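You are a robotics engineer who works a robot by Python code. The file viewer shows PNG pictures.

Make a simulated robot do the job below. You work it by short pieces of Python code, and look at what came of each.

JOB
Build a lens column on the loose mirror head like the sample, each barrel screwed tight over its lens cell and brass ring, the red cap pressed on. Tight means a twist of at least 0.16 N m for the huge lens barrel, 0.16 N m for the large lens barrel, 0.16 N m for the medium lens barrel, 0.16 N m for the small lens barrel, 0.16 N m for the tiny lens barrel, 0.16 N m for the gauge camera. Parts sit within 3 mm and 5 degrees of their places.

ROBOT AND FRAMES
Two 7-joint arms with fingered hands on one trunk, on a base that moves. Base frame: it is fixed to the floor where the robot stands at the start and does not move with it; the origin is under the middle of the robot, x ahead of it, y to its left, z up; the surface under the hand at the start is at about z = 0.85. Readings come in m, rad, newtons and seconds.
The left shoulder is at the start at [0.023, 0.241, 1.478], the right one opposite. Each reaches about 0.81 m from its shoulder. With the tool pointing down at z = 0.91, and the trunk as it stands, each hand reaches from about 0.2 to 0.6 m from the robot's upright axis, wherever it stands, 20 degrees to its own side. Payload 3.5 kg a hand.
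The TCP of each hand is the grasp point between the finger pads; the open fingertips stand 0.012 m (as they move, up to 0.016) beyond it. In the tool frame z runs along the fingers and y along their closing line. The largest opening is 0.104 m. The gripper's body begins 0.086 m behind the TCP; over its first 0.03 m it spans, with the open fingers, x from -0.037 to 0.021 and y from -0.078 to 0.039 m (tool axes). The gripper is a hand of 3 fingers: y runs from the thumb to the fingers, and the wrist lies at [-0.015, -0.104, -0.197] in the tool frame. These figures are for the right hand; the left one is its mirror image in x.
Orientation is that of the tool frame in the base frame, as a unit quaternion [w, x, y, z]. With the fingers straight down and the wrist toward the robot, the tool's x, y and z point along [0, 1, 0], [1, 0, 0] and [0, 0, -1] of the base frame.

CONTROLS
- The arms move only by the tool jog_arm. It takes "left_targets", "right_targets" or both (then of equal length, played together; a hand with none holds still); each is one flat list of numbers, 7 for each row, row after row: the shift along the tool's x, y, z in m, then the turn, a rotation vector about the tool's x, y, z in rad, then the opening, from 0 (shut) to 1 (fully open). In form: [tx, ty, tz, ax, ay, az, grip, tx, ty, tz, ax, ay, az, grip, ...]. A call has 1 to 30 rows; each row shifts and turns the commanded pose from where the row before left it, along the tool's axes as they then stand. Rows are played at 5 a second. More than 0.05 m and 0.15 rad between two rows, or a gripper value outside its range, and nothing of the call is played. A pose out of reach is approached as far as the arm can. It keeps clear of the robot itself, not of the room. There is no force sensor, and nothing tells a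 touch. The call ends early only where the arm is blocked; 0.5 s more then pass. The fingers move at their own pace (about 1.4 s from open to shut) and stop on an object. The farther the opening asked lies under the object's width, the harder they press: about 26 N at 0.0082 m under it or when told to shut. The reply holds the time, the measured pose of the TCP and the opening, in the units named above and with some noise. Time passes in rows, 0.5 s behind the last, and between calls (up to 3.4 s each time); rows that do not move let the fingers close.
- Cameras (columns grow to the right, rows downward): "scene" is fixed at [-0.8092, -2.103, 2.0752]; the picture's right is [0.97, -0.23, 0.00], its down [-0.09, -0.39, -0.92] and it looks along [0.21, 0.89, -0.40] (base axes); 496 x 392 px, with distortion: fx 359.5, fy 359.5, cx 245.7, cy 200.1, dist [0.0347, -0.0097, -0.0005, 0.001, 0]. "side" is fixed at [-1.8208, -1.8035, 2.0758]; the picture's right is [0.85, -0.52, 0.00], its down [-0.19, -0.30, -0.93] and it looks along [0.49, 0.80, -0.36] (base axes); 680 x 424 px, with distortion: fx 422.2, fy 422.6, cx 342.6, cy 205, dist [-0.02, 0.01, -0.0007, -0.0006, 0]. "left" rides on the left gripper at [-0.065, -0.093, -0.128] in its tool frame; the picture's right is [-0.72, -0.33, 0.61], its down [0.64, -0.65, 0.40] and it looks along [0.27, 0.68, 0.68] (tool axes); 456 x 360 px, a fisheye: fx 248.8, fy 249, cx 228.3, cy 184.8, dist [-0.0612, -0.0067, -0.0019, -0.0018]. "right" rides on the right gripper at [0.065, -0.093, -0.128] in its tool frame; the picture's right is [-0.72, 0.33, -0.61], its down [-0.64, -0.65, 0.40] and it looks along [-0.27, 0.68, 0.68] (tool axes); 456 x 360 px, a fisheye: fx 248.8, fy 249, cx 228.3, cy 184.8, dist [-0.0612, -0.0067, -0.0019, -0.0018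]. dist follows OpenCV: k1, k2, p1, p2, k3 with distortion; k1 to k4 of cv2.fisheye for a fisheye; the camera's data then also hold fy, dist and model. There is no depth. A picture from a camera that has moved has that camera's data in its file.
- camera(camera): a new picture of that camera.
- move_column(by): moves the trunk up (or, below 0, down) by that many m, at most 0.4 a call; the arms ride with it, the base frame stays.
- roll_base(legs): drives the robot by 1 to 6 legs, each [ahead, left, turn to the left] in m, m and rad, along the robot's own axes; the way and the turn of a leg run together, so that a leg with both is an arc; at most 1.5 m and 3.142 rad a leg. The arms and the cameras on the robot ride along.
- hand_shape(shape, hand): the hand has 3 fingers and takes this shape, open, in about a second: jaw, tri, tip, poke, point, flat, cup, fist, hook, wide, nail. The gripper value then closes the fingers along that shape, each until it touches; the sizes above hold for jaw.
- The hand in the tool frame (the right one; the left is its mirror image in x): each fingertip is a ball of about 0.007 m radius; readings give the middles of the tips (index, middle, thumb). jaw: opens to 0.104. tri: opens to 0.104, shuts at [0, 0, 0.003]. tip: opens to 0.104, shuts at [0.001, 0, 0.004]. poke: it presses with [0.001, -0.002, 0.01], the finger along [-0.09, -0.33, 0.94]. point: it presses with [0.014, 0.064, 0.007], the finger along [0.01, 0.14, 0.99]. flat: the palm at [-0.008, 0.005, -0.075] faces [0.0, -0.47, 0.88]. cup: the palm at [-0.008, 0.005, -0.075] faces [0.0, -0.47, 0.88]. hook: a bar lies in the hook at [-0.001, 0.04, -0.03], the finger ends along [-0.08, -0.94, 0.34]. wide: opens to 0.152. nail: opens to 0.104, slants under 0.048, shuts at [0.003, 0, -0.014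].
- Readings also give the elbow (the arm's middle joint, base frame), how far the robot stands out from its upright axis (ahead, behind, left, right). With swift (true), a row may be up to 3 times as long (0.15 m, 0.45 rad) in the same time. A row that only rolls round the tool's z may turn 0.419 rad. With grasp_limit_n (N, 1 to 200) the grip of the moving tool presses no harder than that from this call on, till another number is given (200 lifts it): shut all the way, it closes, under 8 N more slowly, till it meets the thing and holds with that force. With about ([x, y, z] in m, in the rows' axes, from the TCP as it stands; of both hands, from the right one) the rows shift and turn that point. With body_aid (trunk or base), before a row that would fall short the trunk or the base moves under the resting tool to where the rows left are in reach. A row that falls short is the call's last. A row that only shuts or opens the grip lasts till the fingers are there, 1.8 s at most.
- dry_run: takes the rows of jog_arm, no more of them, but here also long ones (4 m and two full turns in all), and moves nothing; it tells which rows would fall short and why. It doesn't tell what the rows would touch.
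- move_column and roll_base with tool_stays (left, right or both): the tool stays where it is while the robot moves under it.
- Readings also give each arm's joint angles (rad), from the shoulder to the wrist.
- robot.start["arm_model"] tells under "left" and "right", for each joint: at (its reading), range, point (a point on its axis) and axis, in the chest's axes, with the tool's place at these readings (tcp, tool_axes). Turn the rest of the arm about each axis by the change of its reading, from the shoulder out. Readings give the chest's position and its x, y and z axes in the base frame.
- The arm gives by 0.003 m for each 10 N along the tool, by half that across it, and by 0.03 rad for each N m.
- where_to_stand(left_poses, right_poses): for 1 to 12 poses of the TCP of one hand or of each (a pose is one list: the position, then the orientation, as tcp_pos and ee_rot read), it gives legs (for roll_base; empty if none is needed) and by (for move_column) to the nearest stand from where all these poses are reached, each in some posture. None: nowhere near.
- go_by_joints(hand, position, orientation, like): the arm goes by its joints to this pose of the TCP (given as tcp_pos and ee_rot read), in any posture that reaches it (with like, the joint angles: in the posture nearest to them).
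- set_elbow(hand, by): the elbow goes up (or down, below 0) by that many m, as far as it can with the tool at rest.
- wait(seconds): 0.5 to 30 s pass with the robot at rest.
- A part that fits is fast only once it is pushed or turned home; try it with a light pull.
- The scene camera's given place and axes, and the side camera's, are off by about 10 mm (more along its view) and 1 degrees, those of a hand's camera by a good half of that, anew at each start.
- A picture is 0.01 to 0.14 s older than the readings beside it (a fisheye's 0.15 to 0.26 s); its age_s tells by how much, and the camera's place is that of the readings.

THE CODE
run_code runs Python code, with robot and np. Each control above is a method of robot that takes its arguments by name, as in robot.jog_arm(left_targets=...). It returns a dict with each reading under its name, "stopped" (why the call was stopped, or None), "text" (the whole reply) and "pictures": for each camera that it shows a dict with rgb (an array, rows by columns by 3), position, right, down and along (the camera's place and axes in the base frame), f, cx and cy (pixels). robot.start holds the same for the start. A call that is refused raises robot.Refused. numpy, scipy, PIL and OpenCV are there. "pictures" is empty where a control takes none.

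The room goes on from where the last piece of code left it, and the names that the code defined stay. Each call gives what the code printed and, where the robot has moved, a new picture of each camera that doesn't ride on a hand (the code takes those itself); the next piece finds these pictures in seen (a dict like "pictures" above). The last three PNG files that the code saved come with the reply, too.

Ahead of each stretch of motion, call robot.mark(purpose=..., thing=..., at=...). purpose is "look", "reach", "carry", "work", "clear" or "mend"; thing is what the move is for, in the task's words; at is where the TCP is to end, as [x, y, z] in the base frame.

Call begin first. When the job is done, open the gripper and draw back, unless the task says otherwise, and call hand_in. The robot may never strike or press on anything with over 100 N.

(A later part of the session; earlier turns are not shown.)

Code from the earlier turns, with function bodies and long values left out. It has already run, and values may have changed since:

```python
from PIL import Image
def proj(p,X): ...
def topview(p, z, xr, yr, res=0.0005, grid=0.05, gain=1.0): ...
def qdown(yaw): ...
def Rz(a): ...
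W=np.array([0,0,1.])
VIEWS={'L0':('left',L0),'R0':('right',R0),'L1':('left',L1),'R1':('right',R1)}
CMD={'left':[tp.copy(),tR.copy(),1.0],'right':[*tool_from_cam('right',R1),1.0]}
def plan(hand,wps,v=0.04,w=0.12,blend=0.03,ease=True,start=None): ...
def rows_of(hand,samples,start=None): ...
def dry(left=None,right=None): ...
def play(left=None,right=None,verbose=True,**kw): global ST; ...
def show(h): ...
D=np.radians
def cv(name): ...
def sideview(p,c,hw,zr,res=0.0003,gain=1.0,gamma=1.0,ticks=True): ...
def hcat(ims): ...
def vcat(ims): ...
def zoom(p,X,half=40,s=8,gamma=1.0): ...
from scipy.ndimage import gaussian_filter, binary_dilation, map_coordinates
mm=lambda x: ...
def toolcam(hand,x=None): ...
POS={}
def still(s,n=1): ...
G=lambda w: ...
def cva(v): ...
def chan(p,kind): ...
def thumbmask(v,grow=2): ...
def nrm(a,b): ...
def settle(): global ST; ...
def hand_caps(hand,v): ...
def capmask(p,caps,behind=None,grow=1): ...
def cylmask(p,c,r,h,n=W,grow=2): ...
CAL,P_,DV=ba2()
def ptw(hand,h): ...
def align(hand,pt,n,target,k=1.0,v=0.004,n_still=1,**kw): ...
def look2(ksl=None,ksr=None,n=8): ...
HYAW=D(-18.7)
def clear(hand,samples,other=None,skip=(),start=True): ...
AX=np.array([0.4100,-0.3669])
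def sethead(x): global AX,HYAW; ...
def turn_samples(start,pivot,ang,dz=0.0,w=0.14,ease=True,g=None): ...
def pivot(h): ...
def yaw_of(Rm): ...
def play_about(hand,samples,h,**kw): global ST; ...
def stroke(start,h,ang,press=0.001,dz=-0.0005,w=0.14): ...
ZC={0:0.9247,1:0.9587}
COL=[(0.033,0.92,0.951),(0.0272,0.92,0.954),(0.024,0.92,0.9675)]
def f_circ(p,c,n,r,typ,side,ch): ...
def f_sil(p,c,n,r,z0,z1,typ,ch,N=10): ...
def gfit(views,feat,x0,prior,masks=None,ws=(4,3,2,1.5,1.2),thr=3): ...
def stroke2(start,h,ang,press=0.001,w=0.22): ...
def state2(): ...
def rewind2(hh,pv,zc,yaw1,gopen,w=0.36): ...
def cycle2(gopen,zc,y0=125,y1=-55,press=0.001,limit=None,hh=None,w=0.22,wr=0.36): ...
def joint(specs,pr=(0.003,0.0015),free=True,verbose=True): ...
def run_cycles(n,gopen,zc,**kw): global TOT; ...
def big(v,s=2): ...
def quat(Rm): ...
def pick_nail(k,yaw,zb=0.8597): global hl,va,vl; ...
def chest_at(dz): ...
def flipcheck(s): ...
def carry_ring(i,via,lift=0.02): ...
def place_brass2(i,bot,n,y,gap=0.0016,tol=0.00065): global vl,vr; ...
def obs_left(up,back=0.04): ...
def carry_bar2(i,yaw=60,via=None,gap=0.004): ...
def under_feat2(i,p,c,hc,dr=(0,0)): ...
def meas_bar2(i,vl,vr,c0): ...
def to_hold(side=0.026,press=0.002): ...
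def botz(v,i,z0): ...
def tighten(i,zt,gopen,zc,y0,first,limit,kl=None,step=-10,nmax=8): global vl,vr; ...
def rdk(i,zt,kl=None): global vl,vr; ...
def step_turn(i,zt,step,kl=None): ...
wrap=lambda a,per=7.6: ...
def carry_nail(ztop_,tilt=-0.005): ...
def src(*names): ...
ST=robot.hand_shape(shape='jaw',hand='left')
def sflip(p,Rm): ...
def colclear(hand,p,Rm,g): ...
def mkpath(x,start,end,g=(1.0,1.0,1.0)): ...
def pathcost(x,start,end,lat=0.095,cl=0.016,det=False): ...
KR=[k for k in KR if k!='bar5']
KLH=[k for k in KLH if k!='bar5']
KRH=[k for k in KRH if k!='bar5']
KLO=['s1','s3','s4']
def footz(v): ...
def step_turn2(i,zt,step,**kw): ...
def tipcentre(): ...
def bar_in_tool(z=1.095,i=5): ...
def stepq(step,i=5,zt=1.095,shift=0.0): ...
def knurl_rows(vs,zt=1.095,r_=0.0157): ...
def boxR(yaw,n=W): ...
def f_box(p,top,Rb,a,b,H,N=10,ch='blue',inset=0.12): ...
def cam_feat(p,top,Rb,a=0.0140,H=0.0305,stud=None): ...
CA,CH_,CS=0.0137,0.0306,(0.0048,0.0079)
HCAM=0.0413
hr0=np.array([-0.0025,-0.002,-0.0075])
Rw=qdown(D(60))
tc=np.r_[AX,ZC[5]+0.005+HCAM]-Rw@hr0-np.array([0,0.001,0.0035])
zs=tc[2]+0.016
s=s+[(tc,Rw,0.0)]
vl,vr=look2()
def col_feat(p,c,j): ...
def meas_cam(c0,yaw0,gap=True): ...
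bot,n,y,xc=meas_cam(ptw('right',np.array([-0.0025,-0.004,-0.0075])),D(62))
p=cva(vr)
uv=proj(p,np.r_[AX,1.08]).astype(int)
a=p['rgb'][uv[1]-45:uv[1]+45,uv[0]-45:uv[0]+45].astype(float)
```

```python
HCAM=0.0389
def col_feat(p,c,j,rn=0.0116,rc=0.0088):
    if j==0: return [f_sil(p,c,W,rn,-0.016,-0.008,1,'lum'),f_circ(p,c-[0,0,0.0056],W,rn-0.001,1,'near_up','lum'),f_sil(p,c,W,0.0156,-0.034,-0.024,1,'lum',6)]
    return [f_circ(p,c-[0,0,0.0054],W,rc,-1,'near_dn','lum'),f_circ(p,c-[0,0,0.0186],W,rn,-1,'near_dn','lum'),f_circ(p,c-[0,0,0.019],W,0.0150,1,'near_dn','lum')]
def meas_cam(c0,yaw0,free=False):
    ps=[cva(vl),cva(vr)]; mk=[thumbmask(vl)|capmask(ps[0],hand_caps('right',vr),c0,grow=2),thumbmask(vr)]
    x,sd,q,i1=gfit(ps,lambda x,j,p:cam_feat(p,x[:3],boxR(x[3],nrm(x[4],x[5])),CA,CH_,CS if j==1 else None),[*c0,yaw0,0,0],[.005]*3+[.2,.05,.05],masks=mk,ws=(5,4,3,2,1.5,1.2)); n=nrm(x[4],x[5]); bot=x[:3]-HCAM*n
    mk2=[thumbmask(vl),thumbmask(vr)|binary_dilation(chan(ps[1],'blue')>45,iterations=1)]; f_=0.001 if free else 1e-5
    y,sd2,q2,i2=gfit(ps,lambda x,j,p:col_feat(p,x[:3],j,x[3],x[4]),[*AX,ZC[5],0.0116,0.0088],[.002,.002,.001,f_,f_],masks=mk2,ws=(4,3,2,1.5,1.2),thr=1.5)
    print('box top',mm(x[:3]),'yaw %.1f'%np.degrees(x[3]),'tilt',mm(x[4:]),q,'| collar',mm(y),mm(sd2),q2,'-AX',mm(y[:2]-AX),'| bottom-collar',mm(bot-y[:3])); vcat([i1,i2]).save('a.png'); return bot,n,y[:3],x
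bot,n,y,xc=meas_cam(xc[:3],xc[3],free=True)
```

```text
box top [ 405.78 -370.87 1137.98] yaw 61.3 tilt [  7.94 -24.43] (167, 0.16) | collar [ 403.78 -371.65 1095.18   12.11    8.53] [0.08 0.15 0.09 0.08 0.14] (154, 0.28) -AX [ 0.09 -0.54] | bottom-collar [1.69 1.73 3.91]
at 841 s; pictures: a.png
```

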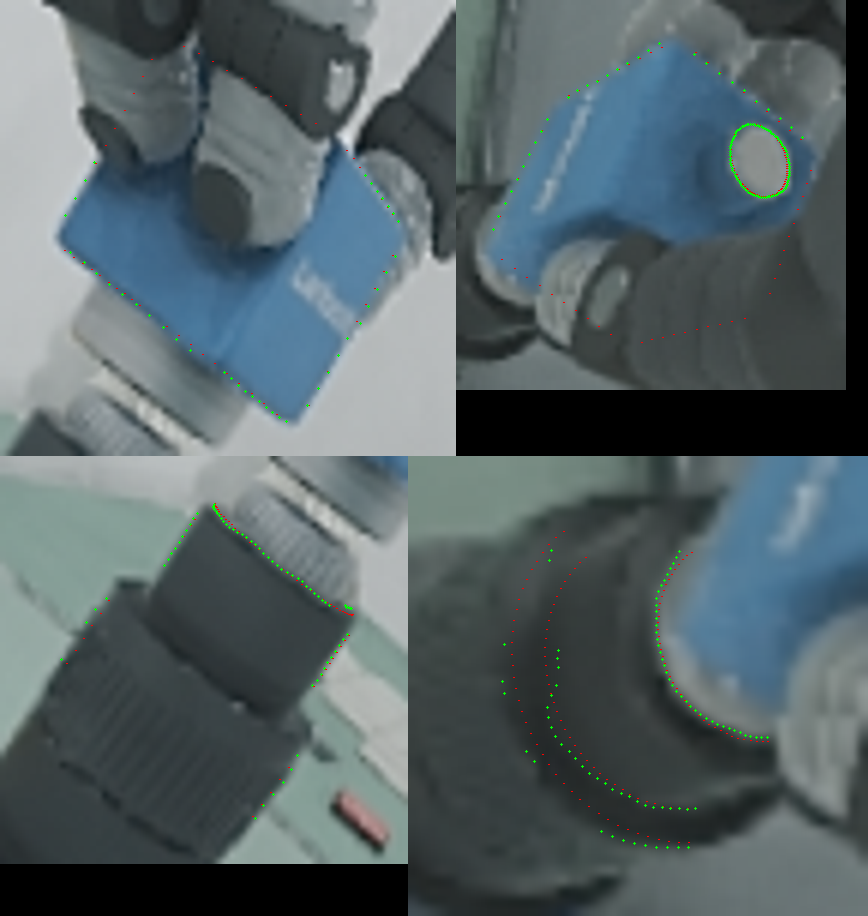

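```python
align('right',bot,n,y+[0,0,0.0022],k=0.6); settle(); show('right')
vl,vr=look2(); joint([(vr,KR)],verbose=True)
def col_feat(p,c,j,rn=0.0120,rc=0.0086):
    rn=0.0120; rc=0.0086
    if j==0: return [f_sil(p,c,W,rn,-0.016,-0.008,1,'lum'),f_circ(p,c-[0,0,0.0056],W,rn-0.001,1,'near_up','lum'),f_sil(p,c,W,0.0157,-0.034,-0.024,1,'lum',6)]
    return [f_circ(p,c-[0,0,0.0054],W,rc,-1,'near_dn','lum'),f_circ(p,c-[0,0,0.0186],W,rn,-1,'near_dn','lum'),f_circ(p,c-[0,0,0.019],W,0.0154,1,'near_dn','lum')]
bot,n,y,xc=meas_cam(np.r_[AX,ZC[5]+0.0022+HCAM],xc[3])
hcat([Image.open('a.png'),vcat([sideview(cva(v),y[:2],0.025,(1.07,1.125),0.00013,gamma=.6) for v in (vl,vr)])]).save('a.png')
```

```text
right t 842.9 pos [ 0.4023 -0.3699  1.1323] meas-cmd mm [1.9 0.  3.8] rot mrad [ 0.5 -3.9 -8.8] w 0.0231 q [ 1.61  0.13 -1.53  1.7   1.73 -0.99 -0.31]
head [ 403.89 -371.43] -29.26 adj [[0.7, 1.1, 0.4, -0.5, 0.7, -1.3]] outliers []
box top [ 403.94 -372.89 1136.51] yaw 63.2 tilt [ 5.82 10.11] (174, 0.13) | collar [ 403.7  -372.31 1095.08   11.6     8.8 ] [0.09 0.14 0.09 0.01 0.01] (143, 0.38) -AX [-0.18 -0.89] | bottom-collar [ 0.   -0.97  2.53]
at 843 s; pictures: scene, side, a.png
```

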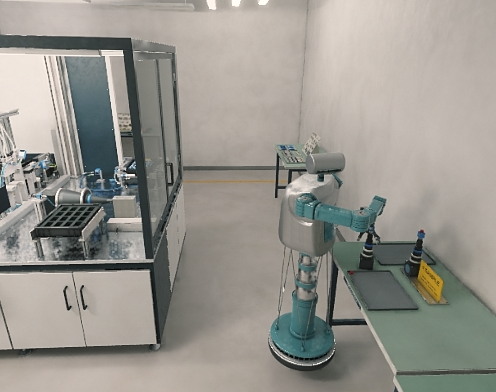

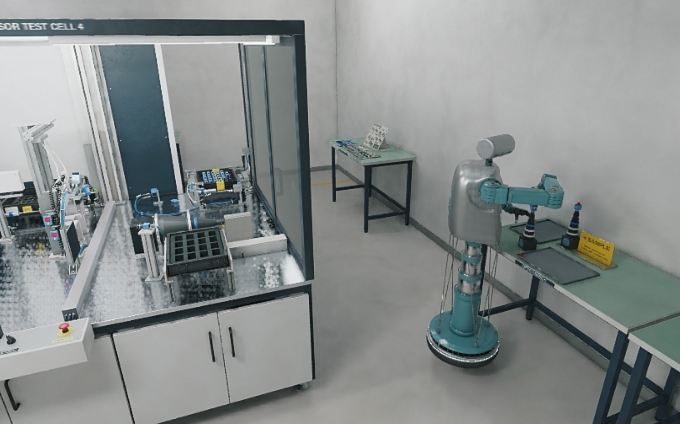

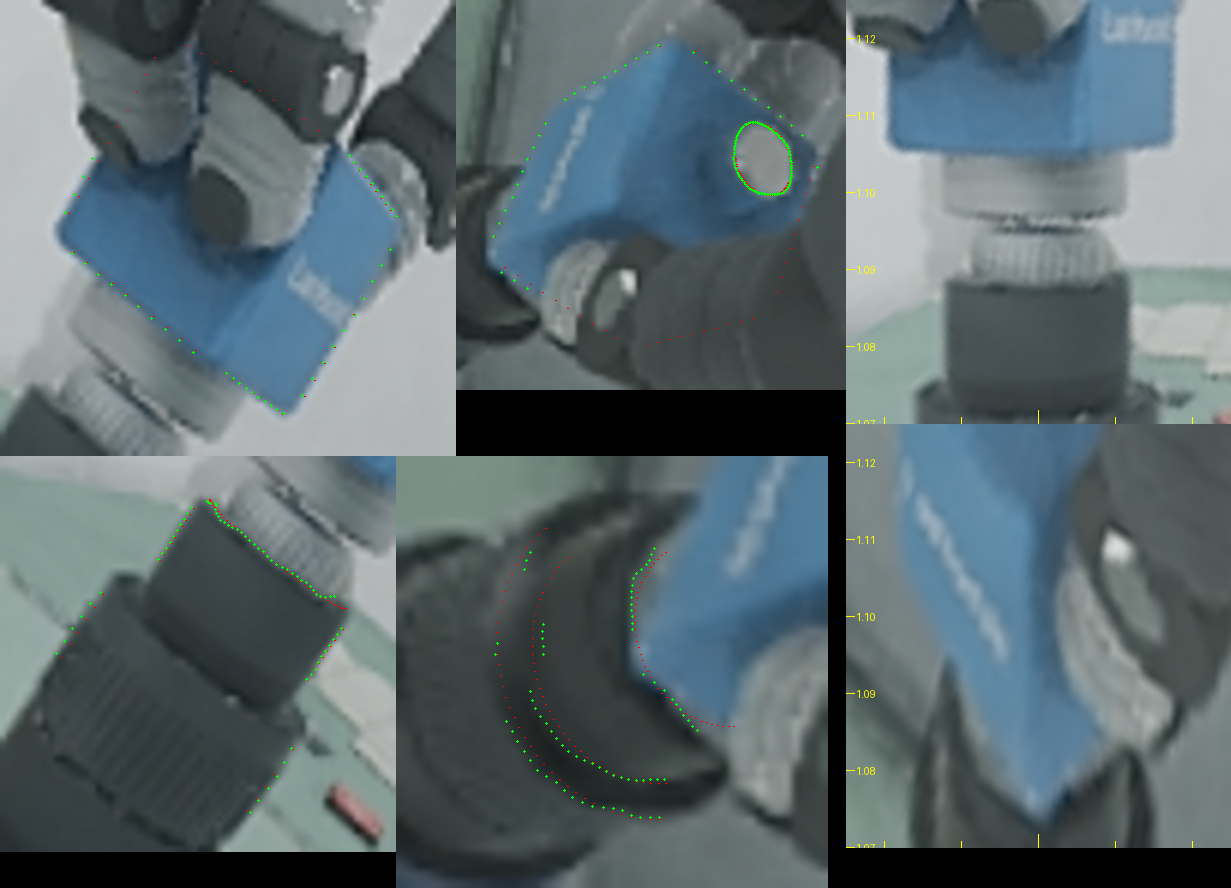

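```python
p,Rm,g=CMD['right']; a=p+[0.0,0.0008,-0.0004]; b=np.r_[a[:2],p[2]-0.0054]
play(right=still([(a,Rm,g),(a,Rm,g)]+plan('right',[(b,None,None)],v=0.0015,ease=False,start=(a,Rm,g)),1),verbose=False); settle(); show('right')
vl,vr=look2(); joint([(vr,KR)],verbose=True); y0_=y.copy()
bot,n,y,xc=meas_cam(np.r_[AX,ZC[5]-0.002+HCAM],xc[3])
hcat([Image.open('a.png'),vcat([sideview(cva(v),y[:2],0.025,(1.07,1.125),0.00013,gamma=.6) for v in (vl,vr)])]).save('a.png')
```

```text
right t 844.8 pos [ 0.4023 -0.3678  1.127 ] meas-cmd mm [1.9 1.3 3.8] rot mrad [ 1.6 -4.  -6.9] w 0.0231 q [ 1.6   0.13 -1.54  1.7   1.72 -0.98 -0.31]
head [ 404.15 -371.6 ] -29.48 adj [[0.3, 1.0, 0.3, -0.6, 0.4, -0.5]] outliers []
box top [ 404.2  -371.33 1131.47] yaw 62.7 tilt [ 19.61 -16.52] (173, 0.18) | collar [ 403.64 -372.48 1094.84   11.6     8.8 ] [0.07 0.11 0.08 0.01 0.01] (118, 0.17) -AX [-0.51 -0.88] | bottom-collar [-0.2   1.8  -2.26]
at 845 s; pictures: scene, side, a.png
```

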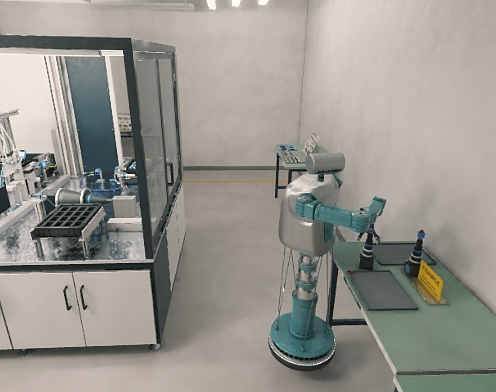

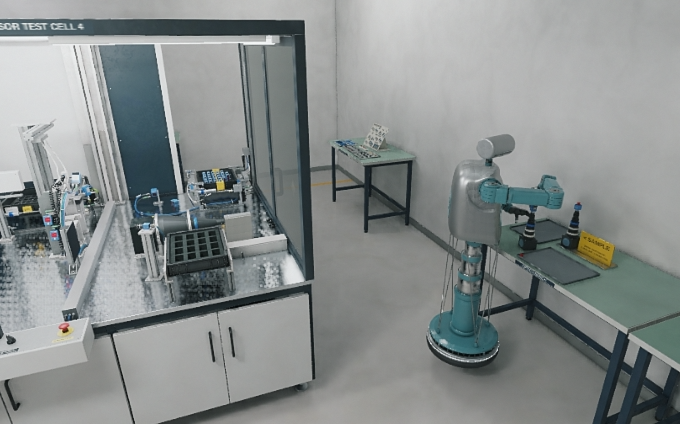

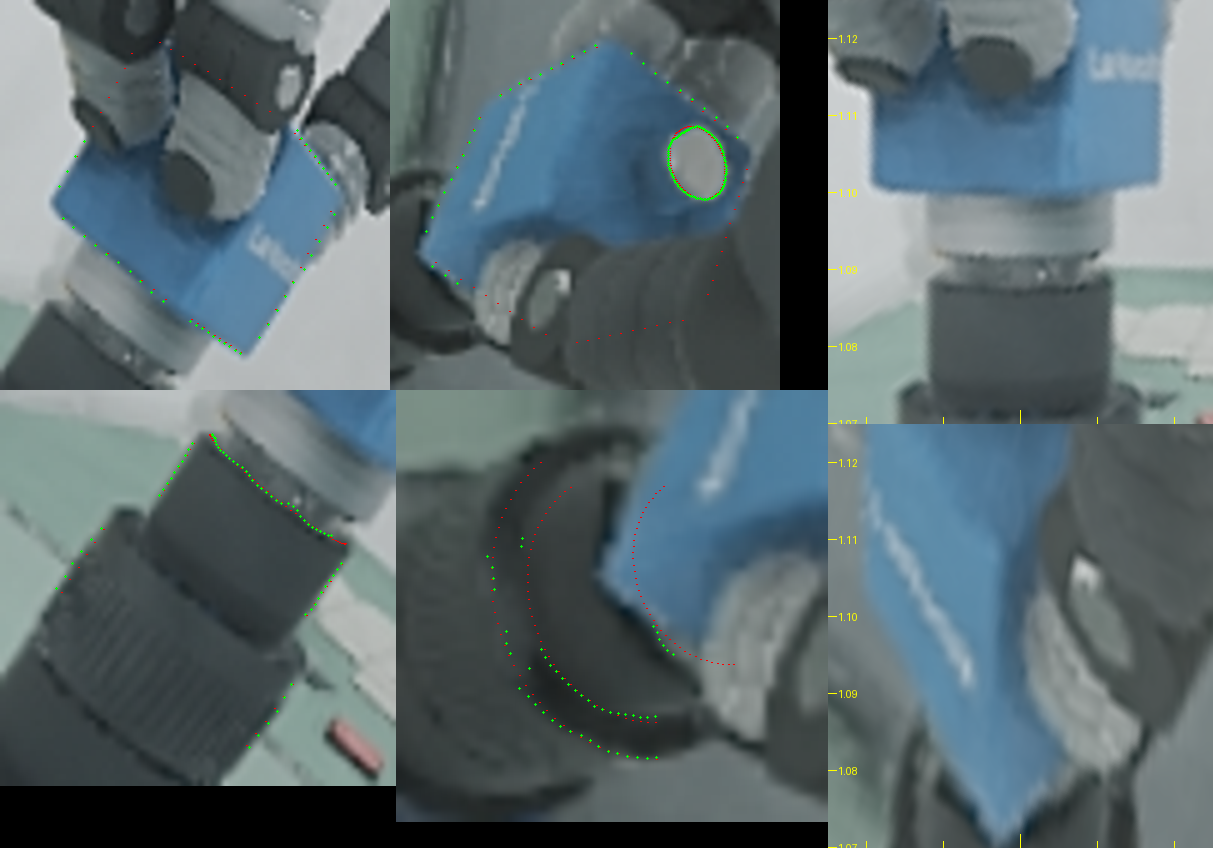

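```python
AXR=AX.copy(); XCAM0=xc.copy(); VR0=vr
sethead(np.r_[0.4036,-0.3708,D(-29.15)])
e=to_hold(); print(np.degrees(HYAW),mm(AX))
```

```text
left rows 8 wrist 0.300..0.385 cube 9@7 tray 26@8 column 26@7
dry every row is in reach
left t 847.3 pos [ 0.4173 -0.3499  0.9   ] meas-cmd mm [-0.9  0.7  0.2] rot mrad [-2.9  3.7  3.3] w 0.1016 q [-0.48  0.26 -0.02  1.91  1.46 -0.5  -0.08]
head in left tool [-9.96 -1.75 21.93]
-29.080922495334825 [ 403.52 -370.52]
at 847 s; pictures: scene, side
```

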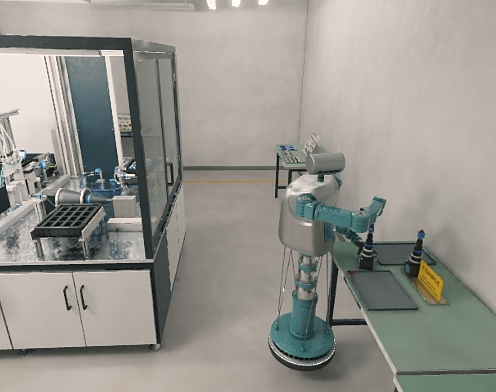

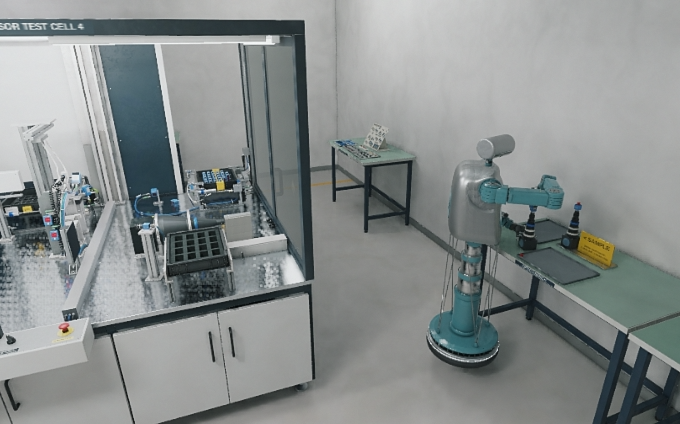

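```python
robot.mark(purpose='work',thing='gauge camera, screw it on while holding the mirror head',at=[float(v) for v in CMD['right'][0]])
p,Rm,g=CMD['left']
play([(p,Rm,0.0)],grasp_limit_n=22,verbose=False); play(still([(p-[0,0,0.001],Rm,0.0),(p-[0,0,0.0024],Rm,0.0)],0),verbose=False)
r0=state2(); LB=r0[0]
hh=np.array([-0.0032,-0.0015,0]); s=stroke(tuple(CMD['right']),hh,-115,press=0.0018); dry(right=s)
play_about('right',still(s,1),hh); settle(); state2(); TOT=115; print(ST['right_fingertips'])
vl,vr=look2(); joint([(vl,KLH),(vr,KRH)],verbose=True)
def box_on_axis(v,z0,yaw0,tilt=1e-4):
    p=cva(v); d=np.r_[AX,z0]-p['position']; a=np.cross(d,W); a/=np.linalg.norm(a); c=lambda x:np.r_[AX,z0]+x[0]*a+x[1]*W
    x,sd,q,im=gfit([p],lambda x,j,p:cam_feat(p,c(x),boxR(x[2],nrm(x[3],x[4])),CA,CH_,CS),[0,0,yaw0,0,0],[.004,.006,.3,tilt,tilt],masks=[thumbmask(v)],ws=(5,4,3,2,1.5,1.2))
    print('box: lateral %.1f top z %.1f yaw %.1f'%(x[0]*1e3,c(x)[2]*1e3,np.degrees(x[2])),'tilt',mm(x[3:]),q); return c(x),x[2],im
c,yw,im=box_on_axis(vr,1.131,D(-53),0.05); hcat([im,big(vr,1),big(vl,1)]).save('a.png')
```

```text
t 849.4 L rotz 1.3 Lpos [-0.4  0.3  1.7] | R rotz -6.8 Rpos [1.6 1.4 3.9] z 1127.1 w 0.0232 tipx [5.5, -11.5, 0.6] q7 -0.30
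dry every row is in reach
t 853.4 L rotz 2.6 Lpos [-0.   0.   1.7] | R rotz -9.6 Rpos [ 1.6 -0.5  4.1] z 1125.0 w 0.0227 tipx [5.5, -10.6, -0.7] q7 2.11
[[0.0055, 0.0165, 0.0043], [-0.0106, 0.0183, 0.0041], [-0.0007, -0.0234, 0.0037]]
head [ 403.5  -370.98] -29.58 adj [[4.2, 2.0, -0.2, -0.2, -0.4, 0.2], [0.7, -1.0, 0.2, 0.3, 1.6, 1.3]] outliers ['R212:s2 1.5']
box: lateral 0.4 top z 1132.1 yaw -50.5 tilt [-21.24   7.99] (129, 0.17)
at 853 s; pictures: scene, side, a.png
```

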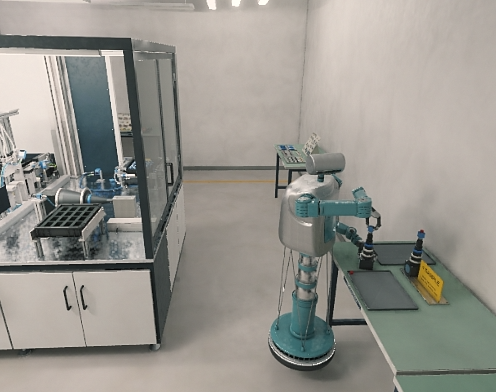

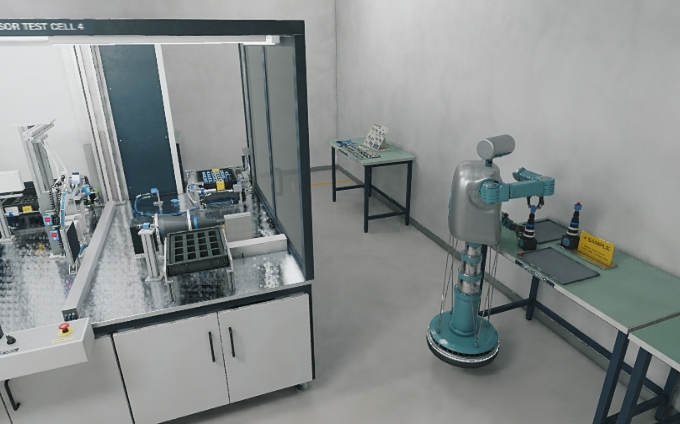

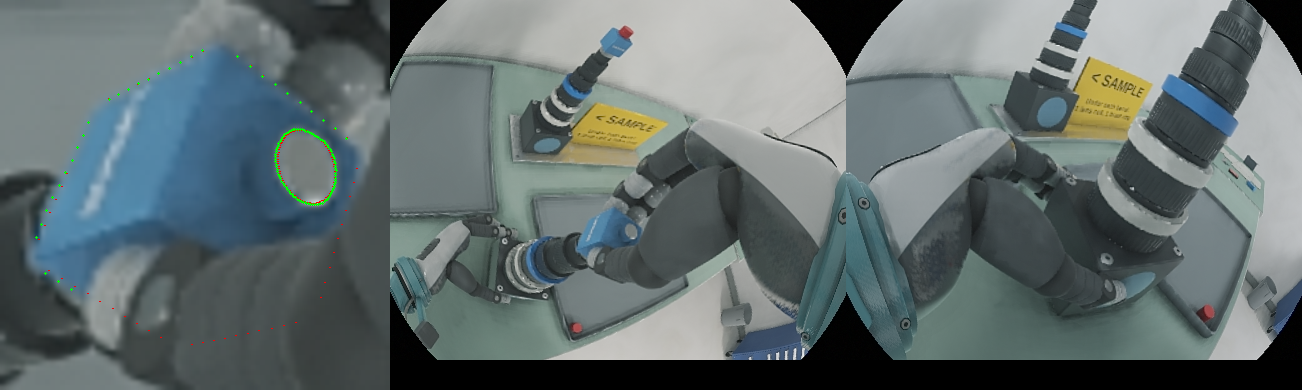

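```python
def box_in_tool(v,c0):
    p=toolcam('right'); p=dict(p); p['rgb']=VIEWS[v][1]['rgb']
    x,sd,q,im=gfit([p],lambda x,j,p:cam_feat(p,x[:3],np.diag([1,-1,-1.])@Rz(x[3]),CA,CH_,CS),[*c0,0],[.003,.003,.005,.2],masks=[thumbmask(v)],ws=(5,4,3,2,1.5,1.2)); print(v,mm(x),mm(sd),q,'stud px',proj(p,x[:3]-[0,0,CS[1]]).round(2)); return x,im
ims=[box_in_tool(v,[-0.003,-0.002,-0.0045])[1] for v in ('R207','R208','R209',VR0,vr)]; hcat(ims).resize((1500,300)).save('a.png')
```

```text
R207 [-2.84 -4.4  -7.06 44.15] [0.16 0.26 0.32 7.94] (129, 0.08) stud px [239.2 231.3]
R208 [-2.71 -4.11 -7.32 46.98] [0.17 0.27 0.34 8.67] (129, 0.09) stud px [239.48 230.7 ]
R209 [-2.89 -3.98 -7.63 67.07] [0.19 0.34 0.4  9.29] (129, 0.08) stud px [240.07 230.57]
R210 [-2.01 -5.59 -9.41 50.  ] [0.2  0.35 0.42 9.34] (129, 0.12) stud px [240.18 230.96]
R212 [-2.33 -5.32 -9.73 63.69] [ 0.22  0.37  0.44 10.65] (129, 0.1) stud px [241.02 230.77]
at 853 s; pictures: a.png
```

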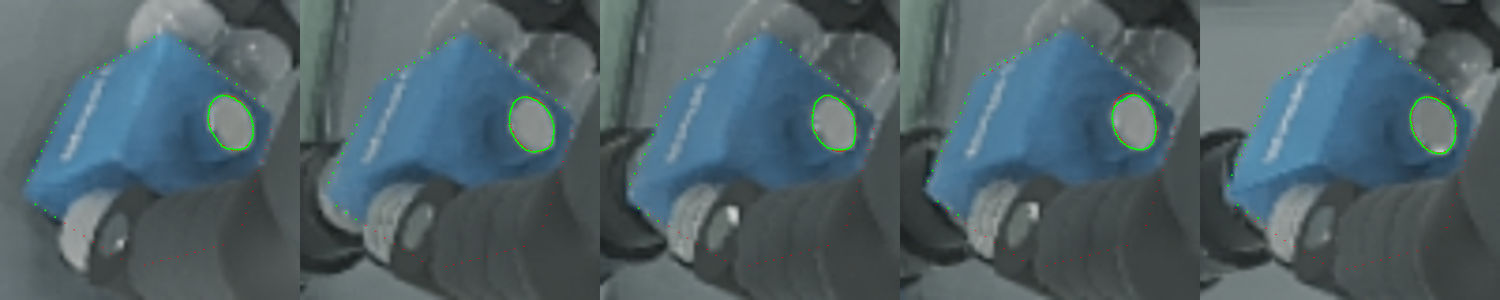

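```python
h=np.array([-0.0022,-0.0016,0]); PV=np.array([0.4036,-0.3711])-np.array([0.0016,0.0005]); goc=G(0.054); zcc=1.131-0.011-0.004
s1=rewind2(h,PV,zcc,125,goc); dry(right=s1); clear('right',s1,[CMD['left']],skip=('column',))
run_cycles(2,goc,zcc,limit=10); settle(); print(ST['right_fingertips'])
vl,vr=look2(); joint([(vl,KLH),(vr,KRH)],verbose=True)
c,yw,im=box_on_axis(vr,1.130,D(-52)); x_,im2=box_in_tool(vr,[-0.002,-0.002,-0.011]); hcat([im,im2]).save('a.png')
```

```text
dry every row is in reach
right rows 12 wrist 0.364..0.534 chest 35@3
gripped: t 859.0 L rotz 4.7 Lpos [ 0.7 -0.7  1.4] | R rotz -4.7 Rpos [0.7 1.7 4.7] z 1120.7 w 0.0239 tipx [5.6, -10.6, 0.0] q7 -1.67
turned:  t 862.8 L rotz 4.6 Lpos [ 0.5 -0.5  1.2] | R rotz -3.7 Rpos [2.6 0.5 4.5] z 1119.5 w 0.0226 tipx [5.6, -11.0, -0.4] q7 2.13
gripped: t 868.3 L rotz 5.4 Lpos [ 0.4 -0.2  1.2] | R rotz -4.1 Rpos [0.7 1.4 5. ] z 1120.5 w 0.0237 tipx [5.6, -10.4, -0.7] q7 -1.68
turned:  t 871.9 L rotz 1.4 Lpos [ 0.3 -0.2  2.5] | R rotz -2.3 Rpos [ 1.9 -0.6  4.4] z 1118.9 w 0.0227 tipx [5.8, -10.4, 1.0] q7 2.13
total 475
[[0.0058, 0.0169, 0.0041], [-0.0104, 0.0183, 0.0039], [0.001, -0.022, 0.0027]]
head [ 403.65 -371.15] -29.79 adj [[4.2, 5.7, 1.2, -0.2, -0.4, -0.5], [0.4, -0.3, -1.4, -0.1, 0.9, 0.4]] outliers ['R213:s2 1.3']
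box: lateral 0.3 top z 1131.2 yaw -50.7 tilt [-0.01 -0.  ] (119, 0.15)
R213 [ -1.75  -3.01 -13.34  44.99] [0.19 0.35 0.41 8.7 ] (117, 0.11) stud px [245.36 225.64]
at 872 s; pictures: scene, side, a.png
```

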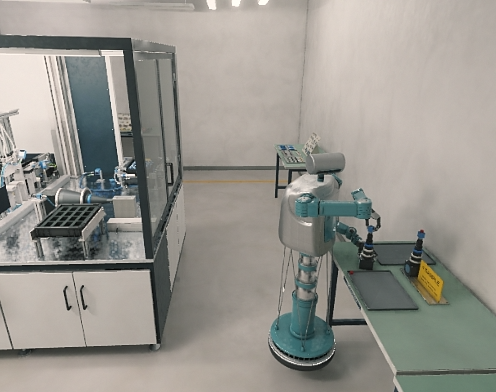

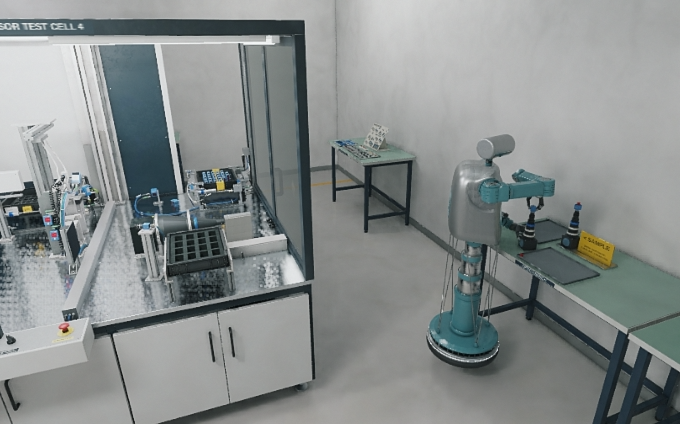

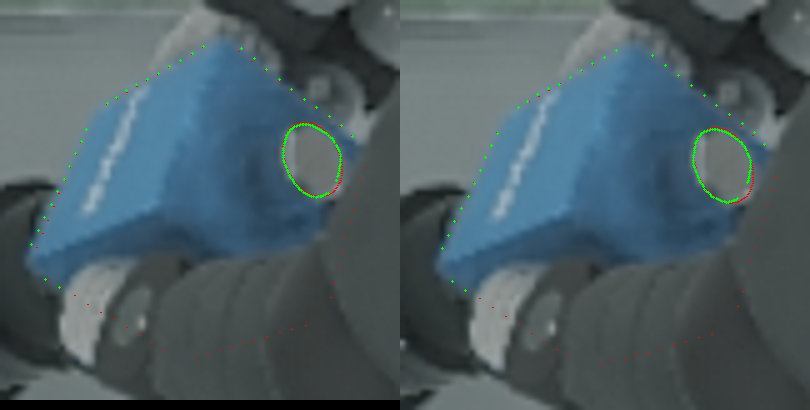

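```python
for j in range(3):
    r=cycle2(goc,zcc-0.001-0.0005*j,limit=10); TOT+=180
    T=np.array(ST['right_fingertips']); print('   total',TOT,mm(T[:,1]))
    if r is None or r[0]<-2 or r[1]>4 or abs(r[2])>2.5 or ST['right_width']>0.0255 or abs(T[0,1]-T[1,1])>0.0035: print('twist shows'); break
settle(); vl,vr=look2(); joint([(vl,KLH),(vr,KRH)],verbose=True)
c,yw,im=box_on_axis(vr,1.130,D(-52)); im.save('a.png'); r,kp=rdk(5,1.095)
```

```text
gripped: t 878.4 L rotz 0.8 Lpos [ 0.4 -0.1  2.3] | R rotz -4.2 Rpos [1.2 0.9 3.3] z 1118.3 w 0.0241 tipx [5.8, -10.5, -0.3] q7 -1.67
turned:  t 881.9 L rotz 0.8 Lpos [ 0.4 -0.   2.2] | R rotz -6.0 Rpos [ 1.6 -0.3  5. ] z 1119.0 w 0.0223 tipx [5.8, -11.1, 0.9] q7 2.12
   total 655 [ 16.9  18.5 -22.2]
gripped: t 887.5 L rotz 1.2 Lpos [ 0.5 -0.1  2.2] | R rotz -4.8 Rpos [1.4 1.5 4. ] z 1118.6 w 0.025 tipx [5.8, -11.1, -0.3] q7 -1.68
turned:  t 891.1 L rotz 0.3 Lpos [0.3 0.1 2.1] | R rotz -3.0 Rpos [2.3 0.7 4.9] z 1118.4 w 0.023 tipx [6.4, -12.2, -0.8] q7 2.13
   total 835 [ 16.3  17.  -21.8]
gripped: t 896.7 L rotz 0.2 Lpos [ 0.3 -0.   2.2] | R rotz -3.9 Rpos [0.7 1.  4.8] z 1118.8 w 0.0236 tipx [6.4, -11.4, 0.3] q7 -1.66
turned:  t 900.3 L rotz -0.4 Lpos [0.3 0.  2.1] | R rotz -1.8 Rpos [ 2.8 -1.4  5.1] z 1118.1 w 0.0228 tipx [5.2, -11.4, -0.7] q7 2.11
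   total 1015 [ 15.7  16.9 -22.5]
head [ 404.   -371.02] -29.42 adj [[3.1, 7.0, 1.0, -0.8, -1.2, 0.4], [1.6, -0.0, -1.6, -0.0, 0.8, -1.9]] outliers ['R214:s2 2.5']
box: lateral -0.3 top z 1127.7 yaw -53.4 tilt [-0.  0.] (129, 0.12)
t 900.8 L rotz 1.6 Lpos [1.6 1.2 1. ] | R rotz -1.3 Rpos [ 2.8 -1.4  5. ] z 1118.0 w 0.0228 tipx [5.2, -11.4, -0.7] q7 2.11
     yaw -55.0 head -29.56 AX [ 404.17 -370.68] knurl 1.81 (2.64) below -0.97 (1.30) tips y [15.7, 16.9, -22.5]
at 901 s; pictures: scene, side, a.png
```

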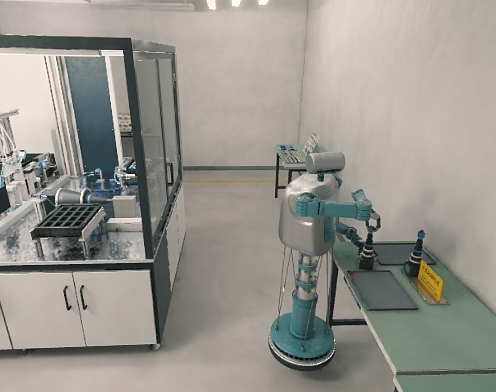

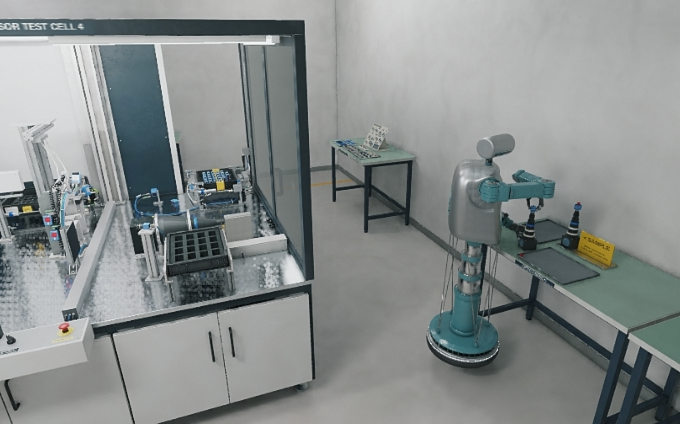

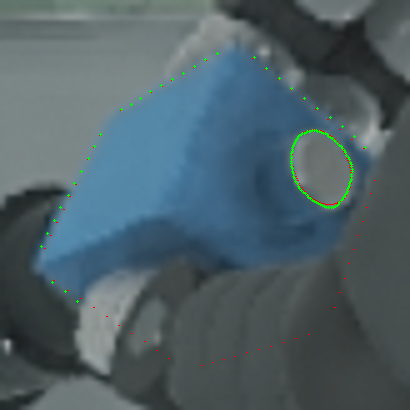

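```python
def rdc():
    global vl,vr
    r,kp=rdk(5,1.095); yh=yaw_of(CMD['right'][1]); p=dict(toolcam('right')); p['rgb']=VIEWS[vr][1]['rgb']
    x,sd,q,im=gfit([p],lambda x,j,p:cam_feat(p,x[:3],np.diag([1,-1,-1.])@Rz(x[3]),CA,CH_,CS),[-0.002,-0.0025,-0.0115,0.04],[.003,.003,.0005,.3],masks=[thumbmask(vr)],ws=(5,4,3,2,1.5,1.2))
    print('     box in tool',mm(x[:3]).round(1),'lag %.1f box yaw %.1f'%(np.degrees(x[3]),yh+np.degrees(x[3])),q,'knurl rel %.2f'%((kp+3.9)%7.8-3.9)); im.save('c.png'); return r,x
def stepc(step):
    s=turn_samples(CMD['right'],pivot(h),D(step),w=0.11,ease=False,g=0.0); play_about('right',s,h); return rdc()
s1=rewind2(h,PV,zcc-0.0028,126,goc); s1=s1+[(s1[-1][0],s1[-1][1],0.0)]
play_about('right',s1,h,grasp_limit_n=22); print('gripped: ',end=''); rdc(); VKC=vl
play_about('right',stroke2(CMD['right'],h,-36,press=0.0005,w=0.14),h); TOT+=36; r,x=rdc()
for j in range(3):
    if r[0]<-3 or r[1]>6 or x[3]>0.16: break
    r,x=stepc(-12); TOT+=12
print(TOT)
```

```text
gripped: t 906.4 L rotz 0.7 Lpos [1.3 1.2 1.1] | R rotz -3.1 Rpos [1.7 0.7 4.4] z 1117.6 w 0.0233 tipx [5.7, -11.0, 0.3] q7 -1.70
     yaw 126.0 head -29.67 AX [ 404.17 -370.38] knurl -3.58 (2.77) below 0.38 (1.32) tips y [16.8, 17.2, -20.8]
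     box in tool [ -0.8  -4.  -13.4] lag 0.2 box yaw 126.2 (129, 0.09) knurl rel 3.83
t 908.0 L rotz 0.9 Lpos [-0.2 -0.4  1.3] | R rotz -2.5 Rpos [ 1.6 -0.9  4.6] z 1117.3 w 0.0208 tipx [5.0, -11.0, -1.9] q7 -1.06
     yaw 90.0 head -29.54 AX [ 403.77 -370.64] knurl -3.43 (2.60) below 0.45 (1.31) tips y [16.0, 17.2, -20.6]
     box in tool [ -1.5  -3.1 -13.5] lag 0.7 box yaw 90.7 (127, 0.08) knurl rel -3.88
t 908.9 L rotz 0.6 Lpos [-0.2 -0.4  1.3] | R rotz -1.1 Rpos [0.6 0.7 5. ] z 1117.7 w 0.0199 tipx [5.0, -11.6, -2.1] q7 -0.81
     yaw 78.0 head -29.62 AX [ 403.5  -370.73] knurl 3.36 (2.68) below 0.04 (1.31) tips y [16.0, 17.7, -20.8]
     box in tool [ -2.3  -3.3 -13.6] lag 5.5 box yaw 83.5 (113, 0.08) knurl rel 3.32
t 909.7 L rotz 0.1 Lpos [-0.3 -0.4  1.3] | R rotz 7.1 Rpos [0.3 1.3 4. ] z 1116.7 w 0.0198 tipx [5.6, -11.5, -3.1] q7 -0.55
     yaw 66.0 head -29.80 AX [ 403.27 -370.83] knurl 3.23 (2.78) below -0.11 (1.34) tips y [14.2, 17.5, -21.3]
     box in tool [ -2.2  -3.5 -14. ] lag 6.9 box yaw 72.9 (112, 0.09) knurl rel 3.34
1075
at 910 s; pictures: scene, side, c.png
```

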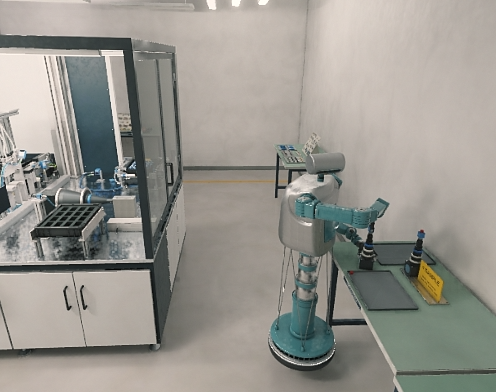

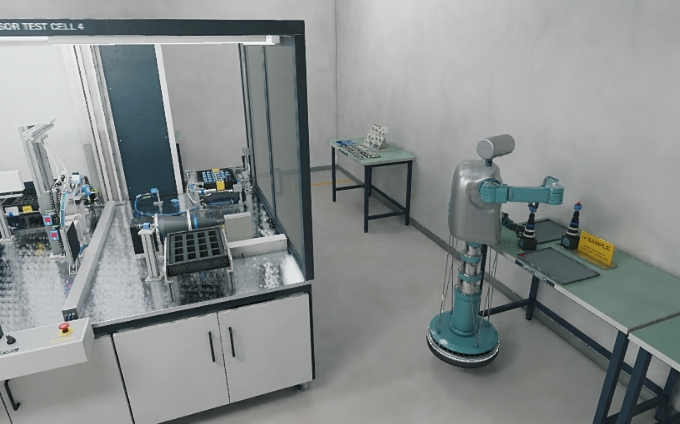

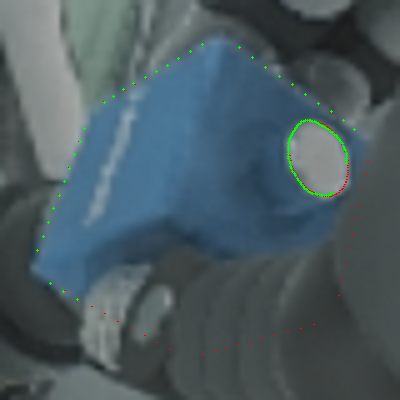

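```python
for j in range(2):
    r,x=stepc(-8); TOT+=8
    if r[0]<-4 or x[3]>0.25 or abs(x[0]+0.002)>0.003: break
print(TOT); hcat([Image.open('c.png'),sideview(cva(vl),AX,0.045,(0.86,1.085),0.0005,gamma=.6)]).save('c.png')
```

```text
t 910.4 L rotz -0.4 Lpos [-0.2 -0.4  1.3] | R rotz 10.9 Rpos [-0.2  1.8  4.5] z 1117.2 w 0.0199 tipx [5.9, -11.5, -3.1] q7 -0.34
     yaw 58.0 head -29.74 AX [ 403.05 -370.98] knurl 2.00 (2.70) below -0.79 (1.32) tips y [15.4, 17.5, -21.3]
     box in tool [ -2.7  -3.  -13.5] lag 9.6 box yaw 67.6 (111, 0.06) knurl rel 2.79
t 911.3 L rotz -2.1 Lpos [ 0.  -0.   1.4] | R rotz 4.9 Rpos [1.7 0.8 4.7] z 1117.4 w 0.0201 tipx [5.9, -11.1, -2.3] q7 -0.09
     yaw 50.0 head -30.03 AX [ 402.99 -371.04] knurl -1.13 (2.72) below -0.64 (1.38) tips y [15.4, 18.3, -20.9]
     box in tool [ -2.6  -2.7 -13.2] lag 9.0 box yaw 59.0 (111, 0.07) knurl rel -0.49
1091
at 911 s; pictures: scene, side, c.png
```

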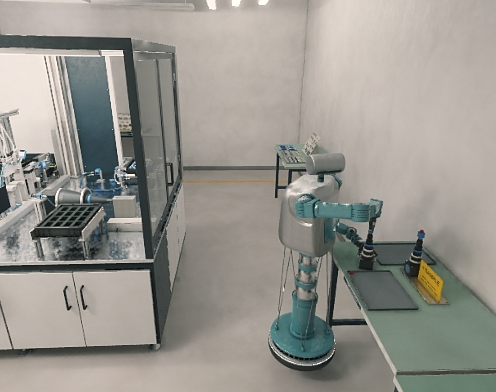

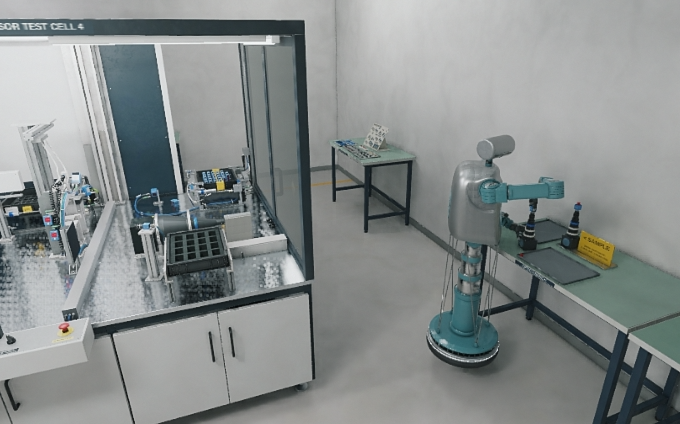

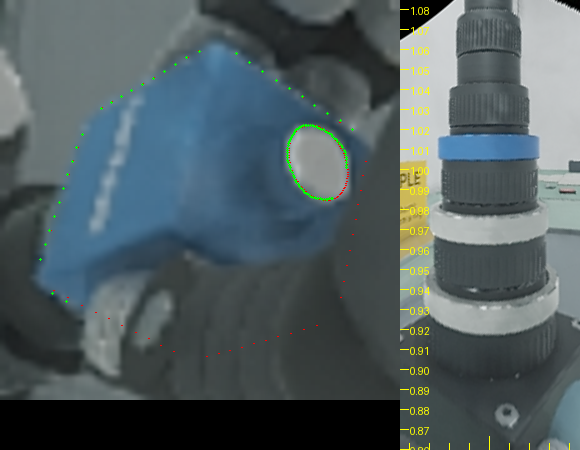

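```python
for j in range(3):
    r,x=stepc(-8); TOT+=8
    if r[0]<-6.5 or x[3]>0.3 or abs(x[0]+0.002)>0.003: break
print(TOT); hcat([Image.open('c.png'),sideview(cva(vl),AX,0.045,(0.86,1.085),0.0005,gamma=.6)]).save('c.png')
```

```text
t 912.1 L rotz -3.3 Lpos [ 0.1 -0.1  1.4] | R rotz 18.1 Rpos [1.5 2.9 4.6] z 1117.3 w 0.0205 tipx [6.0, -10.6, -3.4] q7 0.17
     yaw 42.0 head -30.25 AX [ 402.9  -371.09] knurl -2.06 (2.82) below -1.33 (1.34) tips y [14.8, 18.9, -22.1]
     box in tool [ -3.2  -2.8 -13.4] lag 15.3 box yaw 57.3 (105, 0.08) knurl rel -0.74
t 913.1 L rotz -5.4 Lpos [0.1 0.6 1. ] | R rotz 21.0 Rpos [2.2 1.4 4.4] z 1117.1 w 0.0209 tipx [7.0, -9.1, -5.8] q7 0.46
     yaw 34.0 head -30.51 AX [ 402.86 -370.95] knurl -2.09 (2.75) below -1.31 (1.36) tips y [14.3, 19.7, -22.3]
     box in tool [ -3.3  -3.  -13. ] lag 22.0 box yaw 56.0 (106, 0.08) knurl rel -0.78
1107
at 913 s; pictures: scene, side, c.png
```

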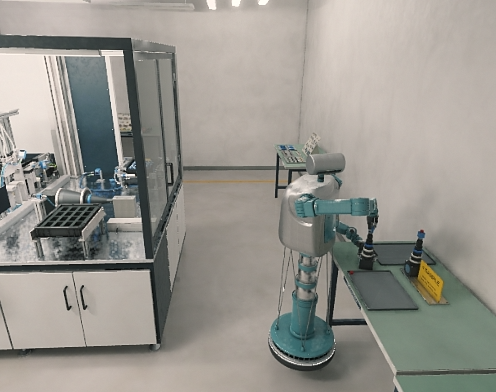

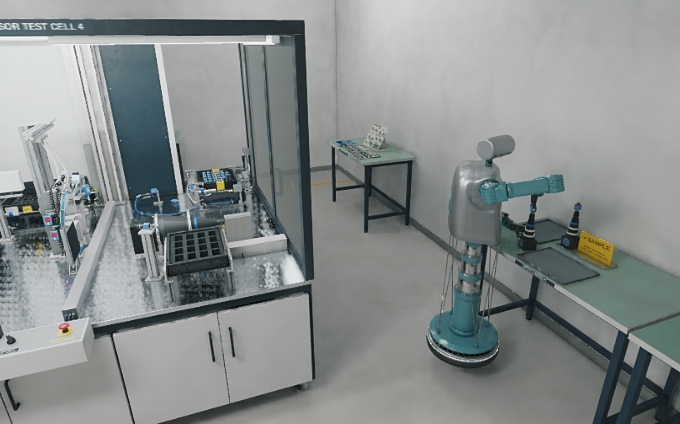

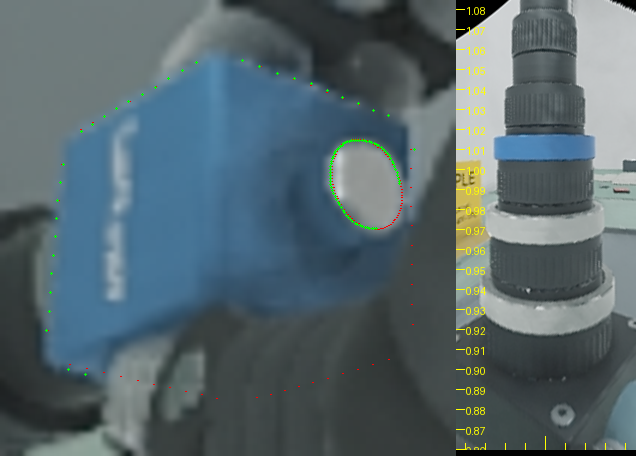

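```python
YBOX=56.0
def cap_feat(p,c,n,r=0.0087,H=0.0142):
    el=(np.array(p['position'])-c)@n/np.linalg.norm(np.array(p['position'])-c)
    F=[f_circ(p,c-H*np.array(n),n,r,-1,'near_dn','cap'),f_circ(p,c,n,r,-1,'far' if el>0.6 else 'far_up' if el>0.02 else 'near_up','cap')]
    if el<0.85: F+=[f_sil(p,c,n,r,-H+0.002,-0.002,-1,'cap',6)]
    return F
vs=['R181','R182','R105','L181','L190']; ps=[cva(v) for v in vs]
x,sd,q,im=gfit(ps,lambda x,j,p:cap_feat(p,x[:3],W,x[3],x[4]),[0.273,-0.429,0.869,0.0087,0.014],[.005,.005,.005,.002,.003],ws=(5,4,3,2,1.5,1.2)); print(mm(x),mm(sd),q); XCAP=x.copy()
vcat([im.resize((im.width*3//5,im.height*3//5)),hcat([topview(cv(v),0.8645,(0.225,0.325),(-0.48,-0.38),0.0002,0.02,1.6) for v in ('R181','R105')])]).save('a.png')
```

```text
[ 274.62 -429.54  866.3     8.52    9.93] [0.07 0.06 0.2  0.07 0.34] (370, 0.2)
at 913 s; pictures: a.png
```

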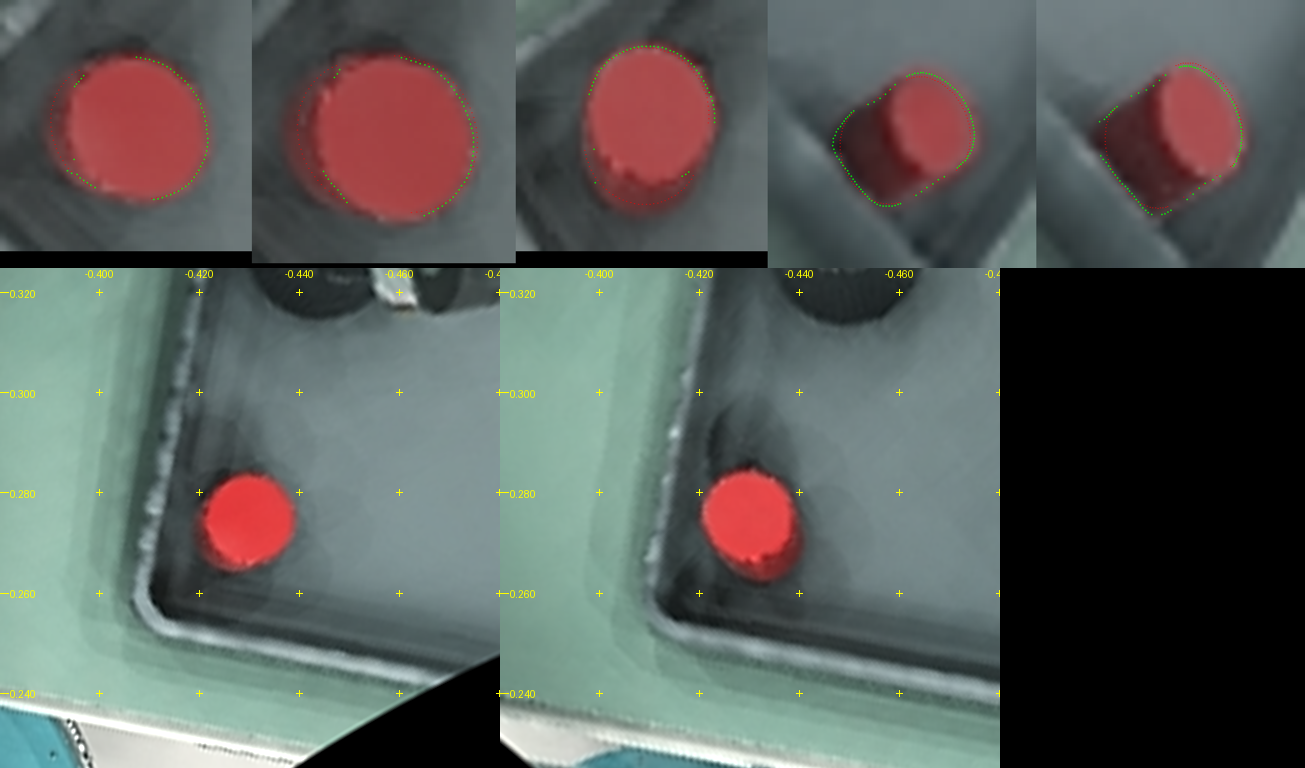

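```python
COL.append((0.0198,1.09,1.1295)); COL.append((0.005,1.09,1.138))
POS['cap']=np.array([0.2746,-0.4295,0.8685])
p,Rm,g=CMD['right']
for YK in (-41,):
    Rk=qdown(D(YK)); pk=np.r_[POS['cap'][:2],0.8675]-Rk@[-0.002,0.0,0]; gk=G(0.018)
    s=plan('right',[(p+[0,0,0.048],None,goc),(np.array([0.335,-0.445,1.14]),qdown(D(10)),G(0.04)),(np.array([0.29,-0.44,1.0]),qdown(D(-22)),G(0.03)),(pk+[0,0,0.035],Rk,gk),(pk,Rk,gk)],v=0.035,blend=0.02,start=(p,Rm,goc))
    clear('right',s,[CMD['left']],skip=('cap',),start=False); rw=rows_of('right',s); print(robot.dry_run(right_targets=sum(rw,[]))['text'][:900])
print(ST['text'][:1500])
```

```text
right rows 15 wrist 0.272..0.386 chest -3@13 tray 1@14 column 5@2
right hand would fall short: row 9, 10, 11, 12, 13, 14, 15 (row 9: the arm would meet the robot's body; short by 0.018 m and 0.07 rad; another posture of the arm reaches the last pose; with body_aid the robot looks for a place from which the rows are in reach)
right fingertips at the last pose, as now bent (base frame): [[0.293, -0.431, 0.868], [0.287, -0.447, 0.867], [0.258, -0.416, 0.868]]
t: 913.1
left_tcp_pos: [0.4195, -0.3509, 0.8994]
left_ee_rot: [0.27, 0.726, 0.426, -0.468]
left_width: 0.0855
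left_shape: jaw
left_fingertips: [[-0.0067, 0.0504, 0.0053], [0.0116, 0.0432, 0.005], [0.0001, -0.0465, 0.0037]]
left_joint angles: [-0.476, 0.267, -0.017, 1.908, 1.463, -0.504, -0.072]
left_elbow: [0.2462, 0.0644, 1.0527]
right_tcp_pos: [0.4032, -0.3675, 1.1183]
right_ee_rot: [-0.001, 0.459, 0.888, 0.003]
right_width: 0.0209
right_shape: jaw
right_fingertips: [[0.007, 0.0143, 0.0024], [-0.0091, 0.0197, 0.0039], [-0.0058, -0.0223, 0.0041]]
right_joint angles: [1.901, 0.124, -1.854, 1.878, 1.484, -0.646, 0.459]
right_elbow: [0.14, -0.6349, 1.3914]
right joints allow a turn about the tool's z of: [1.92, -1.745]
trunk travel left (down, up): [-0.417, 0.337]
robot x, y, heading: [0.0788, -0.2207, -0.785]
stands out: [0.404, 0.24, 0.377, 0.313]
chest position: [0.095, -0.2347, 1.3194]
chest axes: [[0.7073, -0.7048, -0.0544], [0.7059, 0.7083, -0.0002], [0.0386, -0.0382, 0.9985]]
at 913 s; pictures: scene, side
```

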